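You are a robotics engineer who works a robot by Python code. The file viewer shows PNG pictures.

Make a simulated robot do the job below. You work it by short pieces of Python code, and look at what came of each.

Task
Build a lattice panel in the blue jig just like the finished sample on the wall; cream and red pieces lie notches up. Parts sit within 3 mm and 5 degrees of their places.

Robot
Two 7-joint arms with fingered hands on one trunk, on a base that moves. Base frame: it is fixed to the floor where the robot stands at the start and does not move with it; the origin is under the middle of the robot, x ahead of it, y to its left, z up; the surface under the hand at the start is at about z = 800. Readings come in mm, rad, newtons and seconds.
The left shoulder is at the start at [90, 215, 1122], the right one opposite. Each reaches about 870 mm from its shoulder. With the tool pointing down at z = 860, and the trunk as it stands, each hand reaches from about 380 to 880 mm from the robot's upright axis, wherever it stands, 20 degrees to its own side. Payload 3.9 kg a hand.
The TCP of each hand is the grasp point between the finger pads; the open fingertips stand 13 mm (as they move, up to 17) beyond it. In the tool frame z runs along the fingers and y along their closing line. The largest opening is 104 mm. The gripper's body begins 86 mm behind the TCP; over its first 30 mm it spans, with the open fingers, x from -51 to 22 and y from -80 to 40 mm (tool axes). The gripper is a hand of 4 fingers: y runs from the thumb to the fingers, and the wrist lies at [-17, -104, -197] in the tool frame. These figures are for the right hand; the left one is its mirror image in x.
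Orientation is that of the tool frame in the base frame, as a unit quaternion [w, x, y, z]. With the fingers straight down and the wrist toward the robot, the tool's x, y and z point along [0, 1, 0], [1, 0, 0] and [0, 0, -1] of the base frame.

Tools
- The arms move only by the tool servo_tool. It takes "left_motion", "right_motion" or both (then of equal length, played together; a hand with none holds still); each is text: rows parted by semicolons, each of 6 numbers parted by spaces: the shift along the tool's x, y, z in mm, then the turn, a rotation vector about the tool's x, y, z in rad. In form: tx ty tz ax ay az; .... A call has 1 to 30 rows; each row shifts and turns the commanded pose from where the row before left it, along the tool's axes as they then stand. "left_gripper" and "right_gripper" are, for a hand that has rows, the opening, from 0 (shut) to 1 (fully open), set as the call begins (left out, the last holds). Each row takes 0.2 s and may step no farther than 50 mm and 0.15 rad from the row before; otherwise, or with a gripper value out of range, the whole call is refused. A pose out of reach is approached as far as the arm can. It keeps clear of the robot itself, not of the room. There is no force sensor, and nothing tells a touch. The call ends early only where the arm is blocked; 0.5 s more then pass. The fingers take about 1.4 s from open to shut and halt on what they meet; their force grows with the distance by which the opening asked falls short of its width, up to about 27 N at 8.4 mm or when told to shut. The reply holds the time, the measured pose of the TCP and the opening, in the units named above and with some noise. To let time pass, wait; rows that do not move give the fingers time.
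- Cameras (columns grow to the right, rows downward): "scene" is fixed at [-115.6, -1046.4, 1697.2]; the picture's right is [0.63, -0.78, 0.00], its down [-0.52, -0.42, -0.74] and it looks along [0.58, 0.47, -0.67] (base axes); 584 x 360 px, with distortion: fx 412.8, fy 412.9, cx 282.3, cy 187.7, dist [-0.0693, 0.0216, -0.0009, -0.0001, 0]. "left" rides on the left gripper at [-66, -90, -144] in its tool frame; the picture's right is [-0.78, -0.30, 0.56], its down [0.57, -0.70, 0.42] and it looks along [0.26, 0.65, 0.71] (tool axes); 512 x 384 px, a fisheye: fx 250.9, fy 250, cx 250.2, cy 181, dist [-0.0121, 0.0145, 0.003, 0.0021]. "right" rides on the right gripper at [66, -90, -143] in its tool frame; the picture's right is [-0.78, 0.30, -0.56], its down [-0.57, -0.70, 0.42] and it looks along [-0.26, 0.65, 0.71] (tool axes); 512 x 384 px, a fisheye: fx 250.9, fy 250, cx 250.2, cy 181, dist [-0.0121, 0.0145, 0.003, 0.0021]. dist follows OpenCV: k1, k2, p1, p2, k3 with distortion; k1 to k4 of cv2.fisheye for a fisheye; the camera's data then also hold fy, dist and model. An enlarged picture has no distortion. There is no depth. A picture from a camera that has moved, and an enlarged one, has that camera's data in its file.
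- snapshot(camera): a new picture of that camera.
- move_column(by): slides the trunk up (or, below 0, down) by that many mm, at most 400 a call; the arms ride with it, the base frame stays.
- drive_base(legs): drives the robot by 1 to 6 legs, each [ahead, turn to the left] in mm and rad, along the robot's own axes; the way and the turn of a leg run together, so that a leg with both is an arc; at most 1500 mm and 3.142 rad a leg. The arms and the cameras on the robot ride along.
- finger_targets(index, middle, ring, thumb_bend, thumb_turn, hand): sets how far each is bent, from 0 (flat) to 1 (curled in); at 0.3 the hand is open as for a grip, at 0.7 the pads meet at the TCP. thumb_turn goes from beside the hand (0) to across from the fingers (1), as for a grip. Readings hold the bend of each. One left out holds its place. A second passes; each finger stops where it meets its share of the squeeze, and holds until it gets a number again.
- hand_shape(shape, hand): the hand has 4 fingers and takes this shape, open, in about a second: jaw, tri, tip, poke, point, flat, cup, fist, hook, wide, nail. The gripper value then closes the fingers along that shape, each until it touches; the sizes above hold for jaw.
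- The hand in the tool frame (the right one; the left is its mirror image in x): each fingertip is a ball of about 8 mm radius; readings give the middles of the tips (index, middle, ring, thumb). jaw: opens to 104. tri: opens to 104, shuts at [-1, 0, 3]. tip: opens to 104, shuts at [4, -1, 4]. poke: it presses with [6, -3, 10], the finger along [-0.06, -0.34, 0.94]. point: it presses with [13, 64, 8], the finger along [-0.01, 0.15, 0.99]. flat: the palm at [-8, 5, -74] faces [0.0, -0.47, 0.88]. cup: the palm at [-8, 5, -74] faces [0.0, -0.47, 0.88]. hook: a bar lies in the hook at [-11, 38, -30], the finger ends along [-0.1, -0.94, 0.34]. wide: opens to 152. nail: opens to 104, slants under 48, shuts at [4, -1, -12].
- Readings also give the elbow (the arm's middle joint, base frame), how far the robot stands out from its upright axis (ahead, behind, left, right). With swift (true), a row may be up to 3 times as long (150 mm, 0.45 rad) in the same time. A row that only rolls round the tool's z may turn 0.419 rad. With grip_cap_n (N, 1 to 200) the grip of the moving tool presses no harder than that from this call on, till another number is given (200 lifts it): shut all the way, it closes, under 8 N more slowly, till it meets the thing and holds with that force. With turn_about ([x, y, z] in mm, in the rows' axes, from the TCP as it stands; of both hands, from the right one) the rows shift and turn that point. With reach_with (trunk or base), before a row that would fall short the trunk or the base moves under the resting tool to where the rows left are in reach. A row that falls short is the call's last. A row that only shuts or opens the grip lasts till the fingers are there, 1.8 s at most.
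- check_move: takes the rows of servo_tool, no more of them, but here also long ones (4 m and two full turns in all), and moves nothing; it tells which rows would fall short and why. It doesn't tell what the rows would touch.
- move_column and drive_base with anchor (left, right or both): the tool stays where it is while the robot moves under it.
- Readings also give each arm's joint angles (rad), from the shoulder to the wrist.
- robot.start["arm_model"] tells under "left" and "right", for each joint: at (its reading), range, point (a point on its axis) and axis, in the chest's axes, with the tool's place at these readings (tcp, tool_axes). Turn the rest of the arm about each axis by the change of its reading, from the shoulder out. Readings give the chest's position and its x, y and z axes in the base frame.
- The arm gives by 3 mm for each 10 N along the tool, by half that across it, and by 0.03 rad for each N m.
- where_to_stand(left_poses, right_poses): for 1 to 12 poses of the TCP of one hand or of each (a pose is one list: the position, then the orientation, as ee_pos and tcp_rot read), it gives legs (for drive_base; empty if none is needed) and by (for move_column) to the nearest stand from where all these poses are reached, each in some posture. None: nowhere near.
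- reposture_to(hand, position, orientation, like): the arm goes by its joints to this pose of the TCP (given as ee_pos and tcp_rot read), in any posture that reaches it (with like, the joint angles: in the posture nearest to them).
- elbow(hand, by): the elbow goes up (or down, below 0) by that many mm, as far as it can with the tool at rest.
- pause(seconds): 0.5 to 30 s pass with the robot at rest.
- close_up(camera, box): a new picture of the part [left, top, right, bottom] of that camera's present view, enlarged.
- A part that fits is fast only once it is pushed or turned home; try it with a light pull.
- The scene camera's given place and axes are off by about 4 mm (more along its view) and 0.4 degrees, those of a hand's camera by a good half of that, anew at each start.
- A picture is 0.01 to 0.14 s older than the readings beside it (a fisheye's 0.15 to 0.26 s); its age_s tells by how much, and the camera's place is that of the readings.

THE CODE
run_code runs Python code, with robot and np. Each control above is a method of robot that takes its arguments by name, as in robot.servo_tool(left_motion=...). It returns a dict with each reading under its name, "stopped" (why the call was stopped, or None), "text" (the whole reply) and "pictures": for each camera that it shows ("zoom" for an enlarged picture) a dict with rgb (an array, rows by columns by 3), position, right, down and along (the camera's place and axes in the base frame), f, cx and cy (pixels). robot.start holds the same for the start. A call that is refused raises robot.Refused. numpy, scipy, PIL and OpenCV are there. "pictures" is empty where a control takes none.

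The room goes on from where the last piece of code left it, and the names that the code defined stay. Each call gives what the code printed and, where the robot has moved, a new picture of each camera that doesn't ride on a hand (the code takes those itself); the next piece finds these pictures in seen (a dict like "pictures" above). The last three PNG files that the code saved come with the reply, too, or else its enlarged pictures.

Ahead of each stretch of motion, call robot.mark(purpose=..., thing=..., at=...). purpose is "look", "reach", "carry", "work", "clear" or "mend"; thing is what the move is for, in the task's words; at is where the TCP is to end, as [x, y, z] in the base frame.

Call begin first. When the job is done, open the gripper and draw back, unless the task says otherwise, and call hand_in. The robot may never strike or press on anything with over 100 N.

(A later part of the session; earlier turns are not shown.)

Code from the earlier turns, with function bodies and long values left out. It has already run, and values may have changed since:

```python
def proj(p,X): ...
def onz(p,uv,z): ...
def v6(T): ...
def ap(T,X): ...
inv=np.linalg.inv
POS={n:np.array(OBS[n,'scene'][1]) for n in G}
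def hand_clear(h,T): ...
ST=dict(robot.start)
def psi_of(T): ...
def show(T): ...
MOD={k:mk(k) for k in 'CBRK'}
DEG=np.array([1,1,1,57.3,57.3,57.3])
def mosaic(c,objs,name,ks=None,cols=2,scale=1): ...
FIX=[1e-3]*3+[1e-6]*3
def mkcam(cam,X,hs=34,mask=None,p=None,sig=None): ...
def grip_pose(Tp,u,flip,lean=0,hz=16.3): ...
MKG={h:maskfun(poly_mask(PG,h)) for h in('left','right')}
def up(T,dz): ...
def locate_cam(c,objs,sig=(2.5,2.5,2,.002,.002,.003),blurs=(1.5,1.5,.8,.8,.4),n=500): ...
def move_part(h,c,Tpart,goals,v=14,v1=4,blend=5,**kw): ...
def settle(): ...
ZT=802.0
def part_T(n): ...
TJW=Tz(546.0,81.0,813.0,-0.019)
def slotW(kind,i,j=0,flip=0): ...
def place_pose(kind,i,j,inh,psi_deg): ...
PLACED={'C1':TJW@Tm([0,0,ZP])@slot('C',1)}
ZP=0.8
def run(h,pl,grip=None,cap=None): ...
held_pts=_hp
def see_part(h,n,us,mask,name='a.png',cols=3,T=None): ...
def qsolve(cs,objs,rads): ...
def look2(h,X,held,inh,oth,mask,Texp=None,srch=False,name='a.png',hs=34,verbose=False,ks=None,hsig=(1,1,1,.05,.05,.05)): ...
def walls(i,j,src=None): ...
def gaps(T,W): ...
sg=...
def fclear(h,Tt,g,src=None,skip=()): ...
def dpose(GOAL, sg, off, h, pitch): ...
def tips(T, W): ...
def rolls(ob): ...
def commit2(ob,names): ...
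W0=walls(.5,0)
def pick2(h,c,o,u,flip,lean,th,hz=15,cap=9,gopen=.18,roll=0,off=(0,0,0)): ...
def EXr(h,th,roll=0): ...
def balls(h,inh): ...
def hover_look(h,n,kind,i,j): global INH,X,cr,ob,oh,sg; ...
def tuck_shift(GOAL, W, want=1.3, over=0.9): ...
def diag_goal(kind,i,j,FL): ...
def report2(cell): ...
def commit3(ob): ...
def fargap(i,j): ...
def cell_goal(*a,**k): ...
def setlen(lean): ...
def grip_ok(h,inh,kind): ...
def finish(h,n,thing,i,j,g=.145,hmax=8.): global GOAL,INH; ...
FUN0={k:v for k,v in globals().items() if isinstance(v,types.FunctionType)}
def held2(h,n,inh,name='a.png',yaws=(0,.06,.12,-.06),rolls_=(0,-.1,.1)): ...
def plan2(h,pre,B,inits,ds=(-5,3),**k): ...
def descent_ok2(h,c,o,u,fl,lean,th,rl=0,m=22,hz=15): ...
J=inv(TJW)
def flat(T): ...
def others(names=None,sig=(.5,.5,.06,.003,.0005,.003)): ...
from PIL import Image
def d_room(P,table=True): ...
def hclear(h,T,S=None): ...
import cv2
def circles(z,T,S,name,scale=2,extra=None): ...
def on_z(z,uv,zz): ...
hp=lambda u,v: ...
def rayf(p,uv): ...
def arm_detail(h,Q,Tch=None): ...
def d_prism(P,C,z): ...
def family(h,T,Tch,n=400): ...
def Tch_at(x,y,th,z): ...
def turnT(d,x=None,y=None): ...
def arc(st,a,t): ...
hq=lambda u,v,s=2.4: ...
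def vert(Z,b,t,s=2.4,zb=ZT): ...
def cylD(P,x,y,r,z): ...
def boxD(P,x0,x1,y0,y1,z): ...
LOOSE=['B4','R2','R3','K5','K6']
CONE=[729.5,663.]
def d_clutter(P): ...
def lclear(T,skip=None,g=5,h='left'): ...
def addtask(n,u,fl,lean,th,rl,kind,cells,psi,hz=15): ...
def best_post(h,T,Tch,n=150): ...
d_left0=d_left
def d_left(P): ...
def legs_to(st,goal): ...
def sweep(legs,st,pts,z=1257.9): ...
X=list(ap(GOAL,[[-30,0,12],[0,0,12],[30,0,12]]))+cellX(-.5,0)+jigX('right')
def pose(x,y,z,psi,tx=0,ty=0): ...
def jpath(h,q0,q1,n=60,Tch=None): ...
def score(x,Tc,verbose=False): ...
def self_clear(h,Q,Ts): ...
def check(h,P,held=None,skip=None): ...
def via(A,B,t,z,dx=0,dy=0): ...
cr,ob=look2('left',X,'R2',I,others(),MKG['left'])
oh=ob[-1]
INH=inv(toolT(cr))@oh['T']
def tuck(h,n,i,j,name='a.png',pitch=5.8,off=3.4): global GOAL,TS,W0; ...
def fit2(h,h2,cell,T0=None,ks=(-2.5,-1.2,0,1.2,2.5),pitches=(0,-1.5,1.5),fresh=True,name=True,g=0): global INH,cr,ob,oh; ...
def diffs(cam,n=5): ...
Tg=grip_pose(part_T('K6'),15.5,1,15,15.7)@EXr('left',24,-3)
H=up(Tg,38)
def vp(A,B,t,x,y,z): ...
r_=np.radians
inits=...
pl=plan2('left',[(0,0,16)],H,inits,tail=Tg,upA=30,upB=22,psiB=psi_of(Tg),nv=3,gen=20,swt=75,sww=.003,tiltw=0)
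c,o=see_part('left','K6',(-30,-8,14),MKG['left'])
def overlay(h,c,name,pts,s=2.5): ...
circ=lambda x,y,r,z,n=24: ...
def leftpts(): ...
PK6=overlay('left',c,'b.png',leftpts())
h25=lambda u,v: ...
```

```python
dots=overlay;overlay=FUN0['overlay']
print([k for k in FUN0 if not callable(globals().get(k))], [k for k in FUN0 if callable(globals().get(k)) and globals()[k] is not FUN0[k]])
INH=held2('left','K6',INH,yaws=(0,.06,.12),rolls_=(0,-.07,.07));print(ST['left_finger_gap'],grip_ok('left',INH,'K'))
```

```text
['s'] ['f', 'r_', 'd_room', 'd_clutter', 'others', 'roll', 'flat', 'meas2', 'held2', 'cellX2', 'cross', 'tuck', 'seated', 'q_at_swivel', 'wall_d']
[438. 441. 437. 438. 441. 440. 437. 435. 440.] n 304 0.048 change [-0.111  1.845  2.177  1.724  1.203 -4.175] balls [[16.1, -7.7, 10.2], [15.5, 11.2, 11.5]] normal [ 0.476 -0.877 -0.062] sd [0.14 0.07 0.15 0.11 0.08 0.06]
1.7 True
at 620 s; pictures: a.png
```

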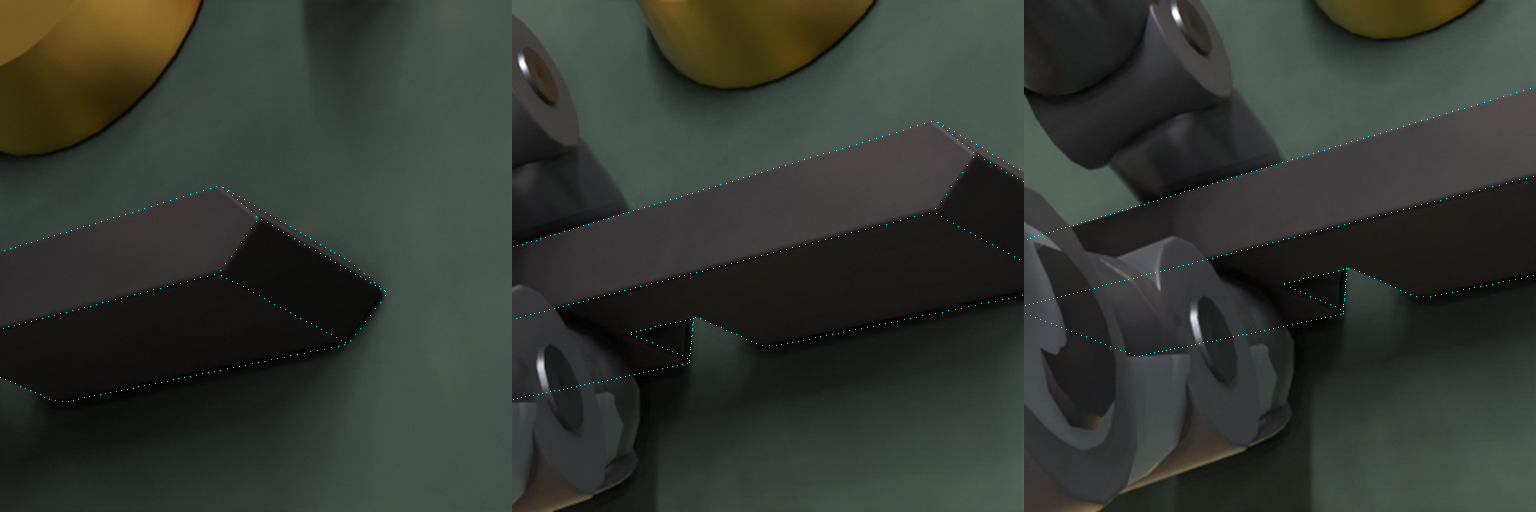

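```python
r_=FUN0['r_'];rad=np.radians;FUN0['dots']=dots
Tp,FL=place_pose('K',.5,1,INH,-21);GOAL=slotW('K',.5,1,FL);print(show(Tp))
inits=[[[680,660,905,rad(-65),-.25,.3],[625,500,905,rad(-55),-.3,.25],[605,300,900,rad(-35),-.25,.2]],[[670,660,905,rad(-55),-.15,.2],[610,500,905,rad(-40),-.15,.2],[600,300,900,rad(-25),-.15,.2]]]
pl=plan2('left',[(0,0,14)],up(Tp,32),inits,held=held_pts('K',INH),tail=Tp,upA=30,upB=26,psiB=psi_of(Tp),nv=3,gen=20,swt=65,sww=.003,tiltw=0)
r=check('left',pl['P'],held_pts('K',INH),'K6');hc=min(hand_clear('left',T) for T in pl['P']);print([show(T) for T in pl['P'][::2]],hc)
if pl['rb'] and r['lim']>.15 and r['arm']>30 and r['other']>50 and min(v[0] for v in r['held'].values())>12 and hc[0]>30:
    robot.mark(purpose='carry',thing='fifth black diagonal',at=[float(v) for v in Tp[:3,3]]);run('left',pl);LOOSE.remove('K6')
    hover_look('left','K6','K',.5,1);print(balls('left',INH),sg,ST['left_finger_gap'])
    print([(o_['name'],(v6(J@o_['T'])*DEG).round(2).tolist(),o_['n'],round(o_['med'],3)) for o_ in ob if o_['n']>100])
```

```text
[592.87,161.75,828.36] psi -19.34 tilt -10.73,12.95
[np.float64(10.9), np.float64(10.9)]
cost 10.9 rows 18 arm 63 hand 39 clut 18 self 115 held 23 lim 0.54(j2) err 0.008 sw 58 zmax 939 tilt 19 [ 0.833  0.143 -1.443  1.097 -0.006 -1.261  1.556] [[673.96, 639.99, 937.39, -1.03, 0.13, 0.05], [638.09, 500.19, 941.62, -0.69, 0.36, 0.04], [618.95, 331.18, 921.81, -0.37, 0.33, 0.14]]
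robust True [(-5, 65, np.float64(0.54), 55), (3, 65, np.float64(0.53), 60)]
{'rows': 18, 'arm': 65, 'lim': 0.53, 'other': 96, 'sw': [85.0, 72.0, 58.0], 'q': [0.85, 0.19, -1.4, 1.22, 0.01, -1.34, 1.51], 'hand': {'beam': (8.5, 0.0), 'cap': (10.6, 0.0)}, 'held': {'cyls': (28, 1.0), 'cap': (29, 0.5), 'R3': (30, 0.0), 'panel': (16, 18.0), 'blue': (34, 18.0)}}
['[757.05,706.84,815.93] psi -71.15 tilt -8.68,12.17', '[753.36,703.88,853.21] psi -70.55 tilt -7.99,11.75', '[704.24,659.14,907.62] psi -62.36 tilt 1.71,6.38', '[663.86,588.00,935.27] psi -51.71 tilt 11.73,3.17', '[641.75,500.17,937.85] psi -39.98 tilt 18.03,3.40', '[628.14,410.71,930.39] psi -29.52 tilt 18.71,5.56', '[616.50,321.55,917.62] psi -22.31 tilt 13.08,8.24', '[603.94,234.14,900.54] psi -19.48 tilt 1.45,10.75', '[594.71,173.72,881.93] psi -19.30 tilt -8.68,12.57', '[592.87,161.75,860.36] psi -19.34 tilt -10.73,12.95'] (40, 'lsign')
left [593.60,162.70,861.80] psi -19.33 tilt -10.93,12.83 gap 0.6 q [ 0.831  0.187 -1.377  1.213 -0.012 -1.33   1.494] sw [56.] chest [51.3, 427.3, 1302.6] t 628.1
predicted q [ 0.85   0.19  -1.403  1.216  0.013 -1.336  1.511] sw [58.]
[564. 564. 564. 564. 565. 566. 564. 565. 566.] n 305 0.034 change [ 2.119 -0.912 -0.952 -1.    -2.249  2.998] balls [[14.0, -7.7, 10.5], [12.9, 10.4, 10.7]] normal [ 0.427 -0.902 -0.058] sd [0.16 0.09 0.19 0.13 0.09 0.07]
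J n752 0.051; C1 n537 0.054; C2 n523 0.058; C3 n161 0.049; B1 n86 0.021; B2 n522 0.054; B3 n251 0.055; R4 n187 0.045; K2 n114 0.037; R5 n147 0.070; R6 n77 0.234; K4 n129 0.062; K3 n36 0.067; R1 n55 0.035; K1 n51 0.026; B4 n239 0.016; R2 n385 0.049; K6 n365 0.048;
in hand change [-0.198  0.289  0.533 -0.163 -0.2    0.135] sd [0.138 0.076 0.171 0.116 0.09  0.06 ]
tool vs expected [ 2.761  1.482 -0.563 -0.044 -0.142 -0.015]
vs slot [ 4.703 -0.597 33.027 -1.263 -2.345  3.113] {'C1': -0.4, 'C2': 0.4, 'C3': -0.1, 'B1': 0.3, 'B2': -0.2, 'B3': -0.0, 'R4': 0.4, 'K2': -0.1, 'R5': 0.1, 'R6': -1.2, 'K4': -0.2, 'B4': -0.2, 'R2': 0.2}
[[14.0, -7.7, 10.5], [12.9, 10.4, 10.7]] 1.0 0.6
[('J', [0.0, -0.0, -0.0, 0.0, 0.0, -0.0], 752, 0.051), ('C1', [67.72, 0.63, 0.8, -0.29, -0.3, 90.05], 537, 0.054), ('C2', [-0.37, 0.49, 0.82, 0.27, -0.28, -89.93], 523, 0.058), ('C3', [-68.45, 0.49, 0.83, -0.1, 0.09, -89.97], 161, 0.049), ('B2', [-0.15, 34.41, 0.75, -0.17, 0.02, 0.03], 522, 0.054), ('B3', [-0.29, -101.83, 0.8, -0.0, -0.07, 179.98], 251, 0.055), ('R4', [33.32, 0.74, 1.02, 0.56, -0.28, 45.53], 187, 0.045), ('K2', [33.83, -0.27, 0.94, -0.2, -0.29, -45.17], 114, 0.037), ('R5', [34.0, -67.58, 0.76, 0.3, 0.05, 135.7], 147, 0.07), ('K4', [33.53, -67.65, 0.88, -0.03, 0.21, -135.51], 129, 0.062), ('B4', [-0.87, 102.94, 0.81, -0.17, -0.0, 0.03], 239, 0.016), ('R2', [33.51, 67.69, 0.78, 0.12, -0.14, -44.5], 385, 0.049), ('K6', [37.75, 70.9, 33.83, -0.28, -2.73, 48.11], 365, 0.048)]
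at 641 s; pictures: scene, a.png
```

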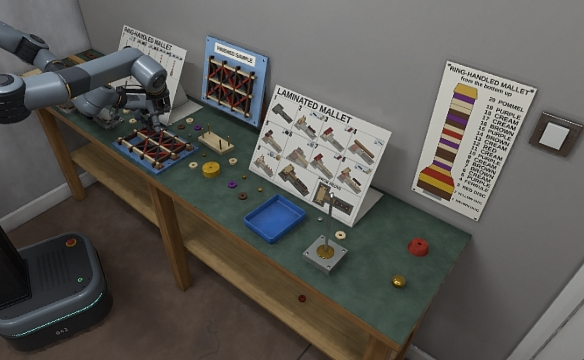

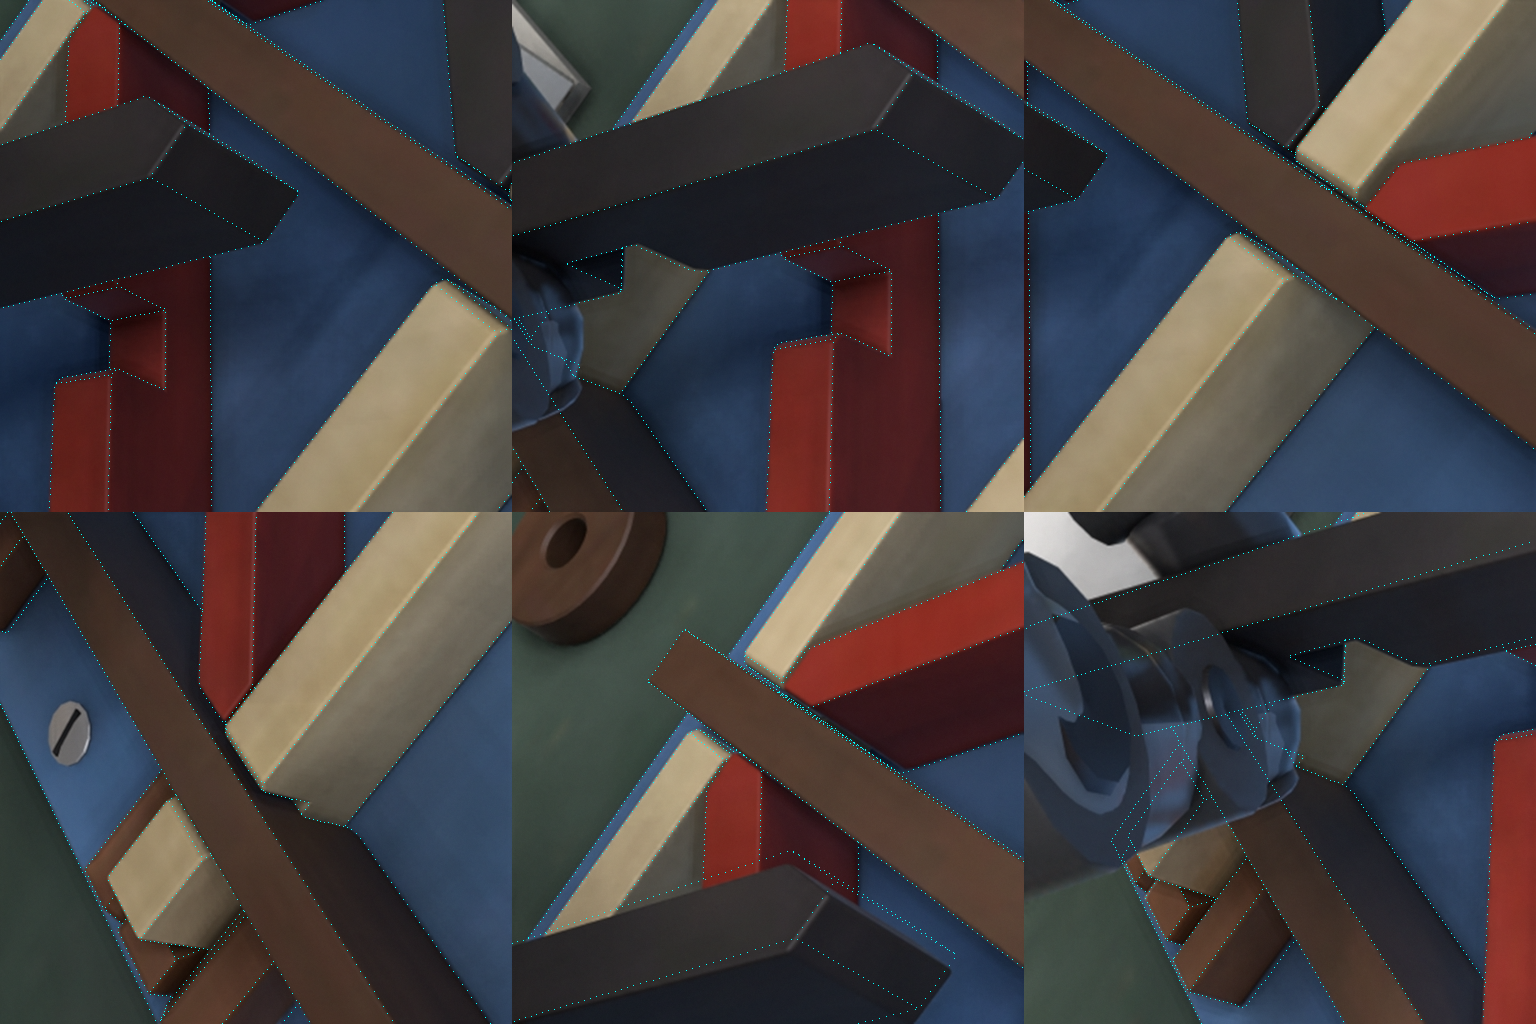

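```python
commit3(ob)
def stepL(h,goals,cell,v=4,v1=1.5,blend=.6):
    global INH,cr,ob,oh
    n=oh['name'];INH,Texp=move_part(h,cr,oh['T'],goals,v=v,v1=v1,blend=blend);settle()
    cr,ob=look2(h,X,n,INH,others(),MKG[h],Texp=Texp,name=None);oh=ob[-1]
    return fit2(h,'right' if h=='left' else 'left',cell,fresh=False,pitches=(0,-2,2))
def tuckL(h,n,i,j,pitch=5.5,off=3.4):
    global GOAL,TS,W0
    commit2(ob,[w[0] for w in walls(i,j)]+[k for k in PLACED if k[0]=='R' and np.linalg.norm(PLACED[k][:2,3]-GOAL[:2,3])<6])
    W0=walls(i,j);GOAL=diag_goal(n[0],i,j,FL);G=cell_goal(n[0],i,j,FL);TS=tuck_shift(G,W0)@G;hc=13.9+41.7*np.sin(np.radians(pitch))
    Ps=[dpose(GOAL,sg,off+.2,hc+4.8,pitch),dpose(GOAL,sg,off,hc+.4,pitch),dpose(TS,sg,0,hc,pitch)];print(gaps(G,W0).round(2),tips(Ps[-1],W0))
    d=stepL(h,Ps,(i,j));print('far gaps',fargap(i,j).round(2),rolls(ob));return d
d=tuckL('left','K6',.5,1)
```

```text
C1 [67.67  0.63] 90.04; C2 [-0.42  0.49] -89.92; C3 [-68.43   0.49] -89.96; B1 [ -0.34 -34.  ] -0.04; B2 [-0.15 34.44] 0.03; B3 [  -0.29 -101.84] 179.97; R4 [33.31  0.64] 45.52; K2 [33.54 -0.08] -45.44; R5 [ 33.75 -68.18] 134.75; R6 [-34.84 -68.45] -45.7; K4 [ 33.83 -67.78] -135.56; K3 [-34.36 -67.72] 45.02; R1 [-35.19   0.53] 45.81; K1 [-34.32   0.23] -44.2; B4 [ -0.87 102.97] 0.03; R2 [33.49 67.68] -44.49; 
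red notch vs cell centre [-0.79 -0.68]
[0.66 0.65 0.89 0.89] [({'C2': -0.09, 'B2': 0.05}, 13.9), ({'C1': 1.43, 'B4': 1.75}, 21.5)]
left [589.60,158.30,846.20] psi -23.18 tilt -10.81,16.59 gap 0.7 q [ 0.855  0.154 -1.443  1.148 -0.002 -1.304  1.475] sw [59.] chest [51.3, 427.1, 1302.2] t 644.9
J n417 0.060; C1 n418 0.050; C2 n473 0.081; C3 n140 0.054; B1 n83 0.025; B2 n521 0.070; B3 n161 0.045; R4 n181 0.057; K2 n98 0.024; R5 n73 0.125; R6 n106 0.046; K4 n117 0.046; K3 n33 0.021; R1 n39 0.023; K1 n30 0.067; B4 n173 0.028; R2 n354 0.042; K6 n430 0.047;
in hand change [ 0.142 -0.103 -0.123  0.625 -0.005 -0.457] sd [0.179 0.097 0.195 0.111 0.09  0.079]
tool vs expected [ 0.132  0.005  0.144 -0.043  0.099  0.087]
[(575, [('431', '0.047'), ('510', '0.080')], [-0.3, 0.4, 17.8, 0.3, -5.4, -0.4]), (574, [('430', '0.049'), ('510', '0.078')], [-0.3, 0.4, 17.8, 0.3, -5.4, -0.4]), (572, [('431', '0.049'), ('510', '0.079')], [-0.3, 0.4, 17.8, 0.3, -5.4, -0.4])]
[({'C2': -0.02, 'B2': 0.44}, 13.9), ({'C1': 0.98, 'B4': 1.7}, 21.3)] [[14.3, -7.9, 9.9], [13.7, 10.4, 10.2]]
far gaps [0.98 1.7 ] {'C1': -0.5, 'C2': 1.3, 'C3': 0.0, 'B1': 0.2, 'B2': -0.2, 'B3': -0.2, 'R4': 0.1, 'K2': -0.1, 'R5': 0.2, 'R6': 0.7, 'K4': -0.2, 'B4': -0.2, 'R2': -0.1}
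at 658 s; pictures: scene, a.png, b.png
```

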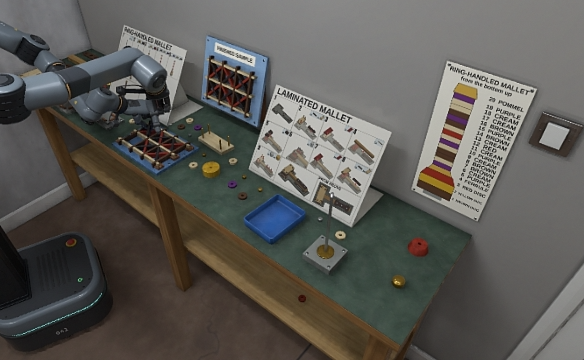

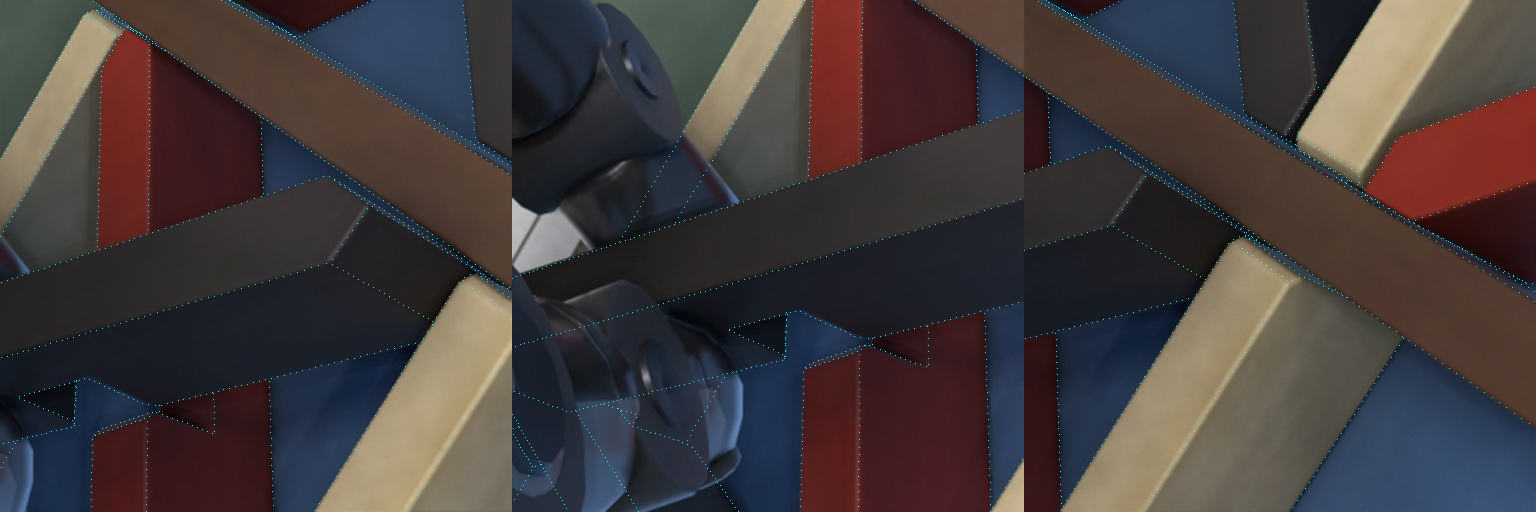

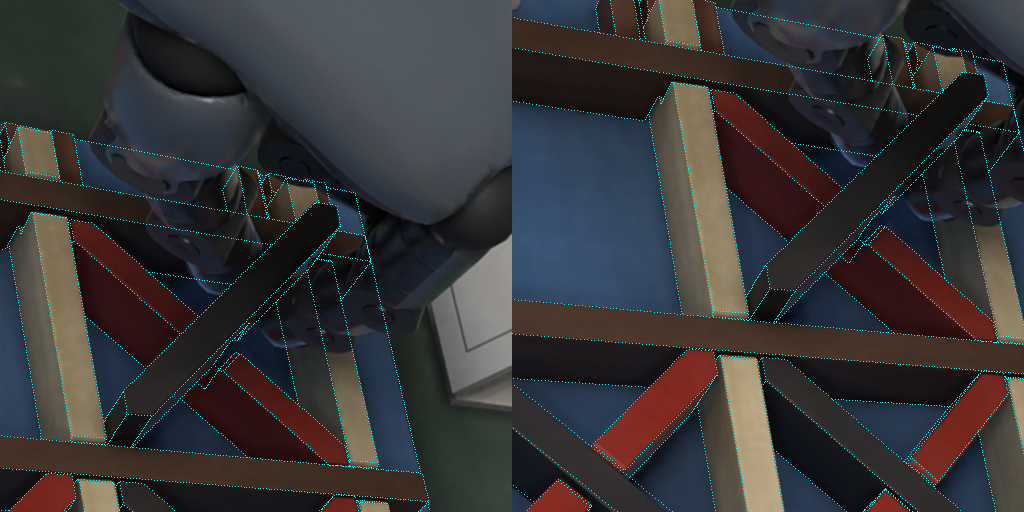

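```python
def lowerL(h,n,i,j,hh=10.3):
    d=stepL(h,[dpose(TS,sg,0,16.3,4),dpose(TS,sg,0,12.8,0),dpose(GOAL,sg,0,hh,0)],(i,j),v=2.5,v1=1.5,blend=.5);report2((i,j))
    print('finger room',[(hh,round(float(fclear(h,up(GOAL,hh)@inv(INH),0).min()),1),fclear(h,up(GOAL,hh)@inv(INH),3.5)[[0,1,2,5,6]].round(1).tolist()) for hh in(3,5,7,9)],rolls(ob));return d
d=lowerL('left','K6',.5,1)
```

```text
left [589.70,159.60,838.70] psi -21.71 tilt -9.05,11.50 gap 0.8 q [ 0.827  0.182 -1.408  1.166  0.017 -1.237  1.497] sw [57.] chest [51.3, 427.3, 1302.2] t 661.3
J n388 0.059; C1 n449 0.057; C2 n490 0.090; C3 n148 0.041; B1 n81 0.023; B2 n303 0.058; B3 n157 0.039; R4 n187 0.040; K2 n101 0.039; R5 n66 0.133; R6 n108 0.105; K4 n110 0.051; K3 n33 0.023; R1 n42 0.030; K1 n37 0.068; B4 n136 0.022; R2 n364 0.049; K6 n312 0.036;
in hand change [-0.294  0.049  0.562  0.784  1.97  -0.022] sd [0.19  0.1   0.191 0.12  0.091 0.085]
tool vs expected [-0.755 -0.67   0.661  0.096  0.206 -0.077]
[(423, [('306', '0.062'), ('507', '0.087')], [-1.2, 0.1, 9.9, 0.0, 2.2, 0.1]), (423, [('306', '0.062'), ('507', '0.087')], [-1.2, 0.1, 9.9, 0.0, 2.2, 0.1]), (420, [('302', '0.060'), ('507', '0.089')], [-1.2, 0.1, 9.9, 0.0, 2.2, 0.1])]
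[({'C2': 0.15, 'B2': -0.01}, 11.4), ({'C1': 1.56, 'B4': 1.76}, 8.3)] [[14.4, -7.8, 10.0], [13.8, 10.5, 10.3]]
[({'C2': -0.27, 'B2': -0.53}, 11.4), ({'C1': 1.49, 'B4': 1.99}, 8.3)] red [[-0.42, -0.9, 9.91]]
finger room [(3, -2.7, [1.2, -2.4, -0.1, -0.3, -4.0]), (5, -1.3, [1.2, -1.1, 1.9, -0.3, -2.5]), (7, 0.3, [1.2, 0.5, 3.9, -0.3, -0.8]), (9, 1.2, [1.5, 2.2, 5.9, -0.2, 1.0])] {'C1': -0.5, 'C2': 0.9, 'C3': -0.1, 'B1': 0.2, 'B2': 0.0, 'B3': -0.2, 'R4': -0.4, 'K2': -0.1, 'R5': -0.0, 'R6': -0.4, 'K4': -0.2, 'B4': -0.3, 'R2': -0.1}
at 674 s; pictures: scene, a.png, b.png
```

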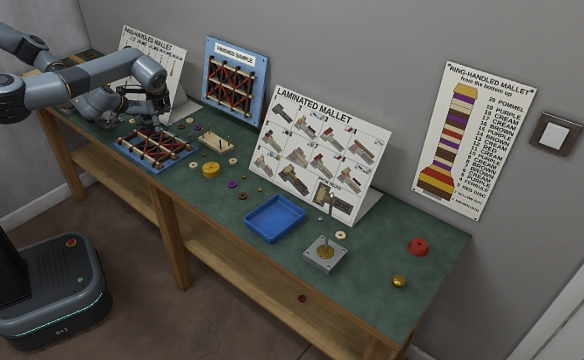

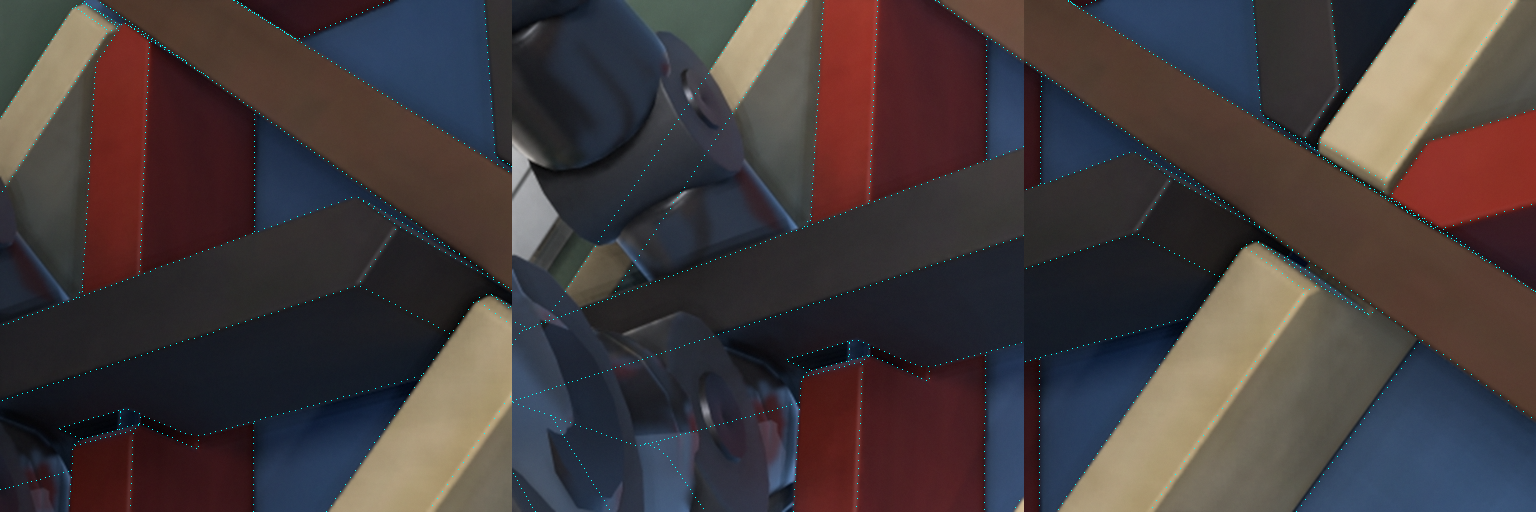

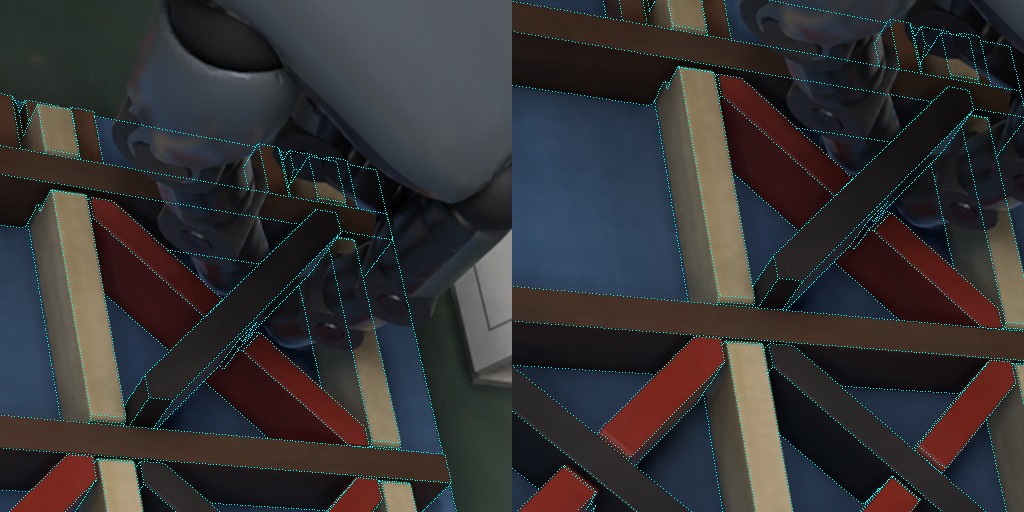

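```python
okk=finish('left','K6','fifth black diagonal',.5,1,g=.135,hmax=7.5);print(okk);print(rolls(ob))
print([(o_['name'],(v6(J@o_['T'])*DEG).round(2).tolist(),o_['n'],round(o_['med'],3)) for o_ in ob if o_['n']>100])
```

```text
red notch vs cell centre [-0.87 -0.3 ]
release height 7.0 [ 0.1  0.1  3.7 14.1 24.2 -0.8 -1.3  5.7]
left [590.50,159.10,834.70] psi -22.06 tilt -9.76,13.26 gap 2.1 q [ 0.833  0.162 -1.426  1.133 -0.002 -1.246  1.501] sw [58.] chest [51.2, 427.4, 1302.2] t 677.5
J n372 0.064; C1 n405 0.080; C2 n465 0.093; C3 n153 0.058; B1 n82 0.019; B2 n314 0.061; B3 n151 0.035; R4 n114 0.048; K2 n111 0.056; R5 n67 0.152; R6 n92 0.118; K4 n114 0.079; K3 n36 0.028; R1 n20 0.033; K1 n42 0.051; B4 n134 0.115; R2 n381 0.084; K6 n182 0.043;
K6 n 172 0.037 vs goal [ 0.371  0.342  0.958  1.327 -2.304  0.835] {'C1': -0.3, 'C2': 0.7, 'C3': 0.0, 'B1': 0.3, 'B2': 0.1, 'B3': -0.3, 'R4': 0.4, 'K2': -0.0, 'R5': -0.1, 'R6': 0.5, 'K4': -0.1, 'B4': -0.1, 'R2': 1.3, 'K6': 1.3} [[-7.5, 13.7, 3.5], [0.2, -15.7, 3.6]]
False
{'C1': -0.3, 'C2': 0.7, 'C3': 0.0, 'B1': 0.3, 'B2': 0.1, 'B3': -0.3, 'R4': 0.4, 'K2': -0.0, 'R5': -0.1, 'R6': 0.5, 'K4': -0.1, 'B4': -0.1, 'R2': 1.3, 'K6': 1.3}
[('J', [0.0, 0.0, -0.0, 0.0, 0.0, 0.0], 372, 0.064), ('C1', [67.86, -0.63, 0.75, -0.27, -0.26, 90.03], 405, 0.08), ('C2', [-0.96, -0.01, 0.87, 0.52, -0.51, -89.93], 465, 0.093), ('C3', [-68.62, 0.31, 0.84, 0.02, -0.0, -90.01], 153, 0.058), ('B2', [-0.62, 33.55, 0.83, 0.12, 0.01, -0.69], 314, 0.061), ('B3', [-0.12, -101.97, 0.83, -0.02, -0.44, 179.8], 151, 0.035), ('R4', [33.18, -0.02, 0.81, 0.35, 0.18, 44.41], 114, 0.048), ('K2', [33.55, -0.13, 0.89, -0.13, -0.28, -44.96], 111, 0.056), ('K4', [33.72, -67.36, 0.86, -0.02, 0.1, -135.01], 114, 0.079), ('B4', [-0.53, 102.22, 0.81, -0.08, 0.01, -0.32], 134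, 0.115), ('R2', [32.67, 66.74, 0.67, 1.27, -0.47, -44.61], 381, 0.084), ('K6', [33.38, 68.35, 1.76, 2.16, -1.67, 45.84], 172, 0.037)]
at 688 s; pictures: scene, a.png
```

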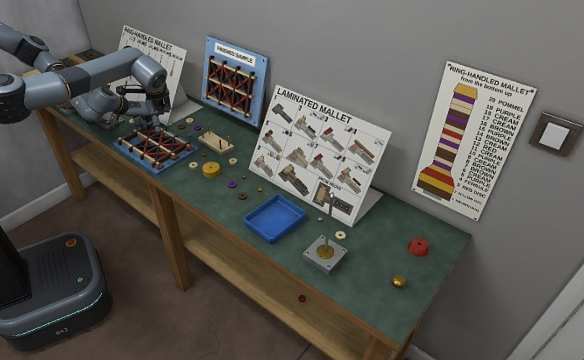

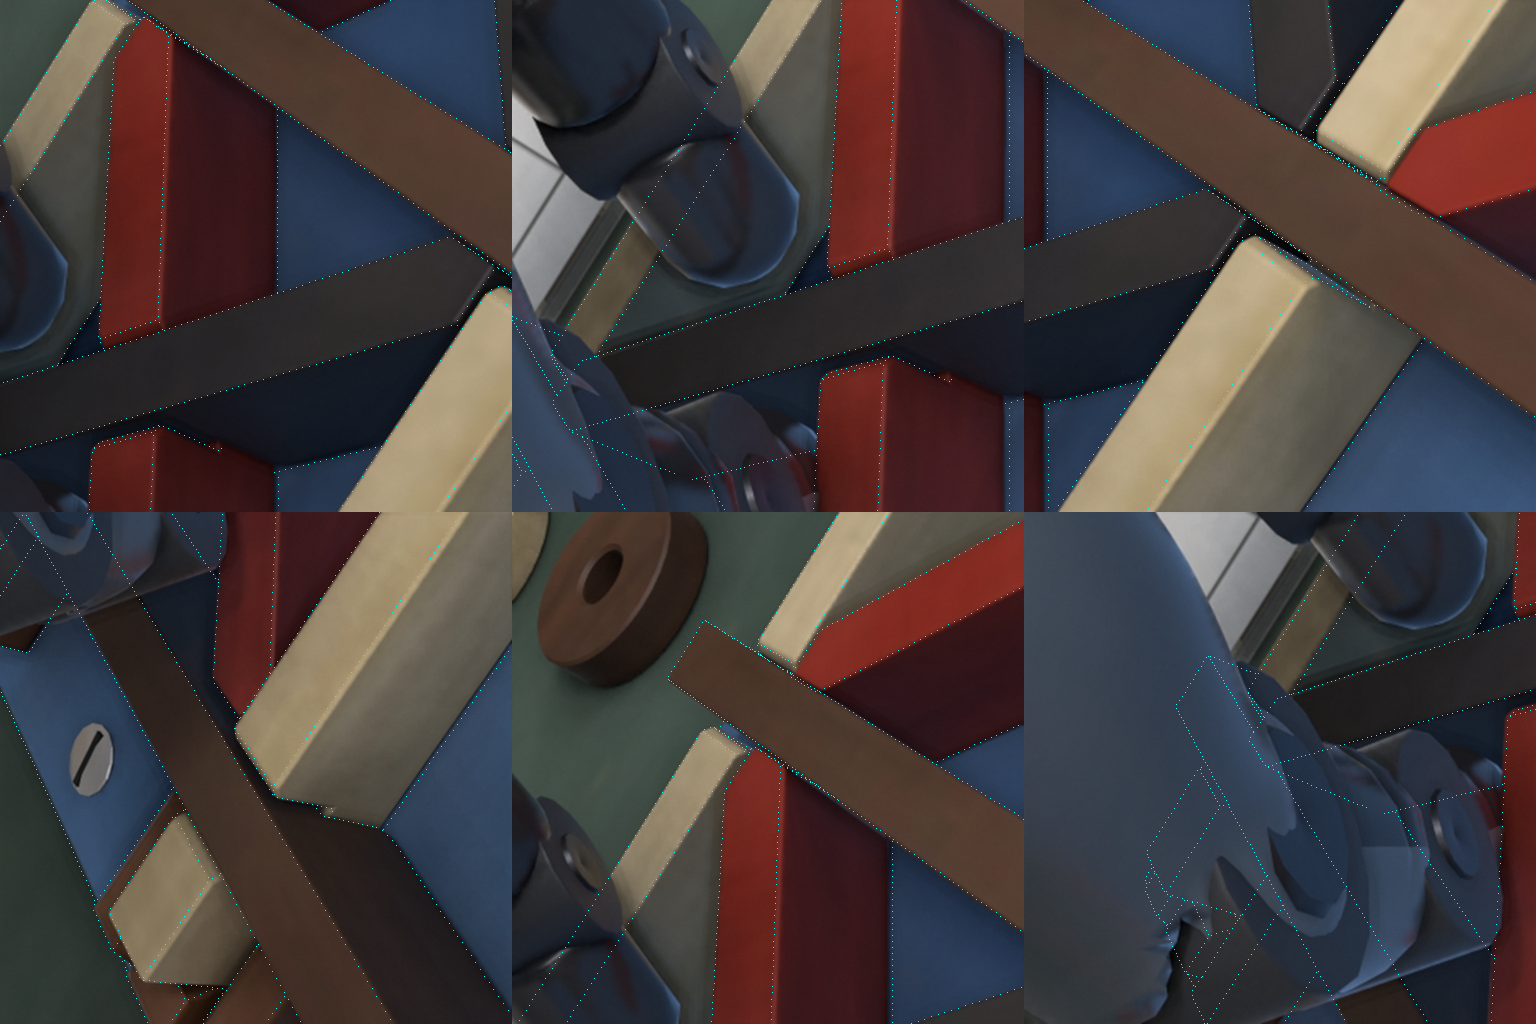

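```python
PLACED['K6']=GOAL.copy();POS['R3']=np.array([687.8,643.6,1.468]);CONE[:]=[730.2,665.5]
def d_left(P):
    d=d_left0(P);d['spins']=np.minimum(boxD(P,818,852,750,876,ZT+12),boxD(P,830,840,762,862,ZT+40));d['beam']=d_prism(P,BEAM,ZT+19.7)
    d['cap']=np.minimum(cylD(P,*CONE,15,ZT+13.3),cylD(P,*CONE,18.5,ZT+4));d['cyls']=np.minimum.reduce([cylD(P,x,y,8.3,ZT+15.8) for x,y in CYL]);return d
BEAM=[[737.2,748],[770,747.5],[775,1058],[742.5,1058]];CYL=[(675.5,874.5),(675,830),(673.3,784),(672.5,738.2)]
for rl in(-3,-6,-9):
    for u in(10.5,):
        T=grip_pose(part_T('R3'),u,1,12,15.8)@EXr('left',24,rl);print(rl,u,show(T),lclear(T,'R3',g=5),lclear(T,'R3',g=3.5).get('cap'))
Tg=grip_pose(part_T('R3'),10.8,1,12,15.8)@EXr('left',24,-6);H=up(Tg,38)
inits=[[[605,280,900,rad(-15),0,.2],[615,450,905,rad(-3),.1,.2],[650,600,900,rad(10),0,.2]],[[600,280,905,rad(-10),-.15,.2],[610,450,905,rad(3),-.15,.2],[650,610,900,rad(14),-.18,.15]]]
ax=GOAL[:3,0]*sg
pl=plan2('left',[tuple(ax*.6+[0,0,6]),tuple(ax*.6+[0,0,18])],H,inits,tail=Tg,upA=28,upB=22,psiB=psi_of(Tg),nv=3,gen=20,swt=58,sww=.002,tiltw=0)
r=check('left',pl['P'],None,'R3');hc=min(hand_clear('left',T) for T in pl['P']);print([show(T) for T in pl['P'][::2]],hc)
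```

```text
-3 10.5 [687.41,656.83,818.20] psi 17.15 tilt -7.53,9.81 {'cap': (2.3, 1), 'grey': (17.4, 14), 'table': (2.6, 5)} (3.3, 1)
-6 10.5 [687.22,656.87,818.10] psi 16.70 tilt -10.23,8.65 {'cap': (3.2, 1), 'grey': (15.7, 14), 'table': (1.9, 5)} (4.1, 1)
-9 10.5 [687.04,656.91,818.00] psi 16.31 tilt -12.95,7.50 {'cap': (4.2, 1), 'grey': (14.0, 14), 'table': (1.1, 5)} (5.0, 1)
[np.float64(8.7), np.float64(8.7)]
cost 8.7 rows 16 arm 54 hand 40 clut 7 self 119 lim 0.30(j6) err 0.002 sw 76 zmax 908 tilt 14 [ 0.065  1.014 -0.75   1.643 -0.098 -1.082  1.645] [[600.73, 307.94, 897.95, 0.01, 0.08, 0.22], [614.14, 450.14, 910.01, 0.31, 0.3, 0.13], [629.59, 572.12, 906.97, 0.33, 0.14, 0.05]]
robust True [(-5, 82, np.float64(0.28), 71), (3, 82, np.float64(0.32), 82)]
{'rows': 16, 'arm': 82, 'lim': 0.3, 'other': 101, 'sw': [58.0, 58.0, 78.0], 'q': [0.05, 1.09, -0.7, 1.77, -0.03, -1.14, 1.61], 'hand': {}, 'held': {}}
['[591.01,159.69,834.83] psi -22.14 tilt -9.82,13.33', '[591.79,165.64,871.25] psi -21.27 tilt -9.28,13.29', '[596.87,244.46,890.14] psi -8.93 tilt -1.59,12.70', '[603.39,331.34,899.48] psi 3.75 tilt 6.58,11.30', '[611.78,421.35,906.38] psi 14.13 tilt 12.93,8.63', '[623.01,511.26,907.59] psi 18.54 tilt 11.98,5.51', '[649.40,595.86,896.70] psi 18.36 tilt 2.04,5.24', '[680.36,647.01,877.47] psi 17.07 tilt -8.05,7.95', '[687.26,657.17,856.10] psi 16.70 tilt -10.23,8.65'] (40, 'lsign')
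at 691 s; pictures: scene
```

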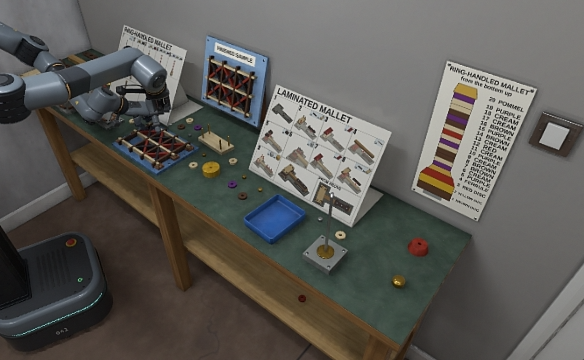

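```python
robot.mark(purpose='reach',thing='sixth red diagonal',at=[float(v) for v in Tg[:3,3]]);run('left',pl,None);setlen(12)
c,o=see_part('left','R3',(-30,-8,14),MKG['left']);print(o['ok']);PR3=dots('left',c,'b.png',np.concatenate([circ(*CONE,15,ZT+13.3),circ(*CONE,18.5,ZT)]))
def survey(h,names,mask=None,hs=26,name='c.png',Xs=None,cols=3):
    Xs=[ap(TJW,[68*i,68*j,10]) for j in(1,0,-1) for i in(-.5,.5)]+list(ap(TJW,[[-68,102,8],[68,102,8],[-68,-102,8],[0,-108,8],[0,108,8]])) if Xs is None else Xs
    oo=others()
    for k in oo:
        if names is None or k['name'] in names:k['sig']=[1,1,1.2,.05,.03,.02]
    c_=mkcam(h,Xs,hs=hs,mask=mask);objs=[dict(name='J',m=MOD['J'],T=TJW.copy(),sig=FIX)]+oo;c_['sig']=[3,3,3,.003,.003,.003]
    locate_cam(c_,objs,sig=(2,2,2,.0015,.0015,.002));qsolve([c_],objs,(1.2,.9,.7,.55,.45,.35,.3))
    if name:mosaic(c_,objs,name,cols=cols,ks=range(min(6,len(Xs))))
    for k in objs[1:]:
        if names is None or k['name'] in names:d=v6(inv(flat(k['T']))@k['T']);L_=J@k['T'];print(k['name'],'xy',ap(L_,[0,0,8.7])[:2].round(2),'z %.2f'%(L_[2,3]-ZP),'roll %.1f pitch %.1f yaw %.1f'%(np.degrees(d[3]),np.degrees(d[4]),np.degrees(np.arctan2(L_[1,0],L_[0,0]))),k['n'],round(k['med'],3))
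    return c_,objs
cs,os_=survey('right',['K6','R2','K1','R1','B4','B2'])
```

```text
left [687.00,656.90,856.60] psi 16.59 tilt -10.07,8.80 gap 12.6 q [ 0.042  1.084 -0.693  1.765 -0.03  -1.141  1.599] sw [77.] chest [52.2, 425.2, 1302.2] t 695.6
predicted q [ 0.046  1.087 -0.7    1.766 -0.031 -1.144  1.607] sw [77.]
scores [650. 649. 650.]
R3 d [ 0.17 -0.32 -0.26  0.04 -0.01  0.02] sd [0.98 0.99 0.91 0.05 0.05 0.08]  | n477 med 0.050
cam left [-0.04 -0.02 -0.05  0.04 -0.01 -0.04]
R3 [690.247 643.127 800.106   0.001   0.      1.474] moved [-0.22  -2.483 -1.737  0.046 -0.009  0.37 ]
True
B2 xy [-0.52 33.54] z 0.52 roll -0.2 pitch 0.1 yaw -0.5 574 0.034
R1 xy [-35.     0.71] z -0.91 roll -0.4 pitch 0.2 yaw 45.2 252 0.05
K1 xy [-35.17  -0.63] z 1.54 roll 0.1 pitch 0.4 yaw -45.1 231 0.038
B4 xy [ -0.48 101.97] z 0.37 roll -0.2 pitch 0.1 yaw -0.3 664 0.031
R2 xy [33.8  67.76] z -1.08 roll 1.2 pitch 0.0 yaw -45.0 430 0.054
K6 xy [32.74 66.26] z 0.80 roll 0.4 pitch -0.1 yaw 45.0 387 0.096
at 707 s; pictures: scene, a.png, b.png, c.png
```

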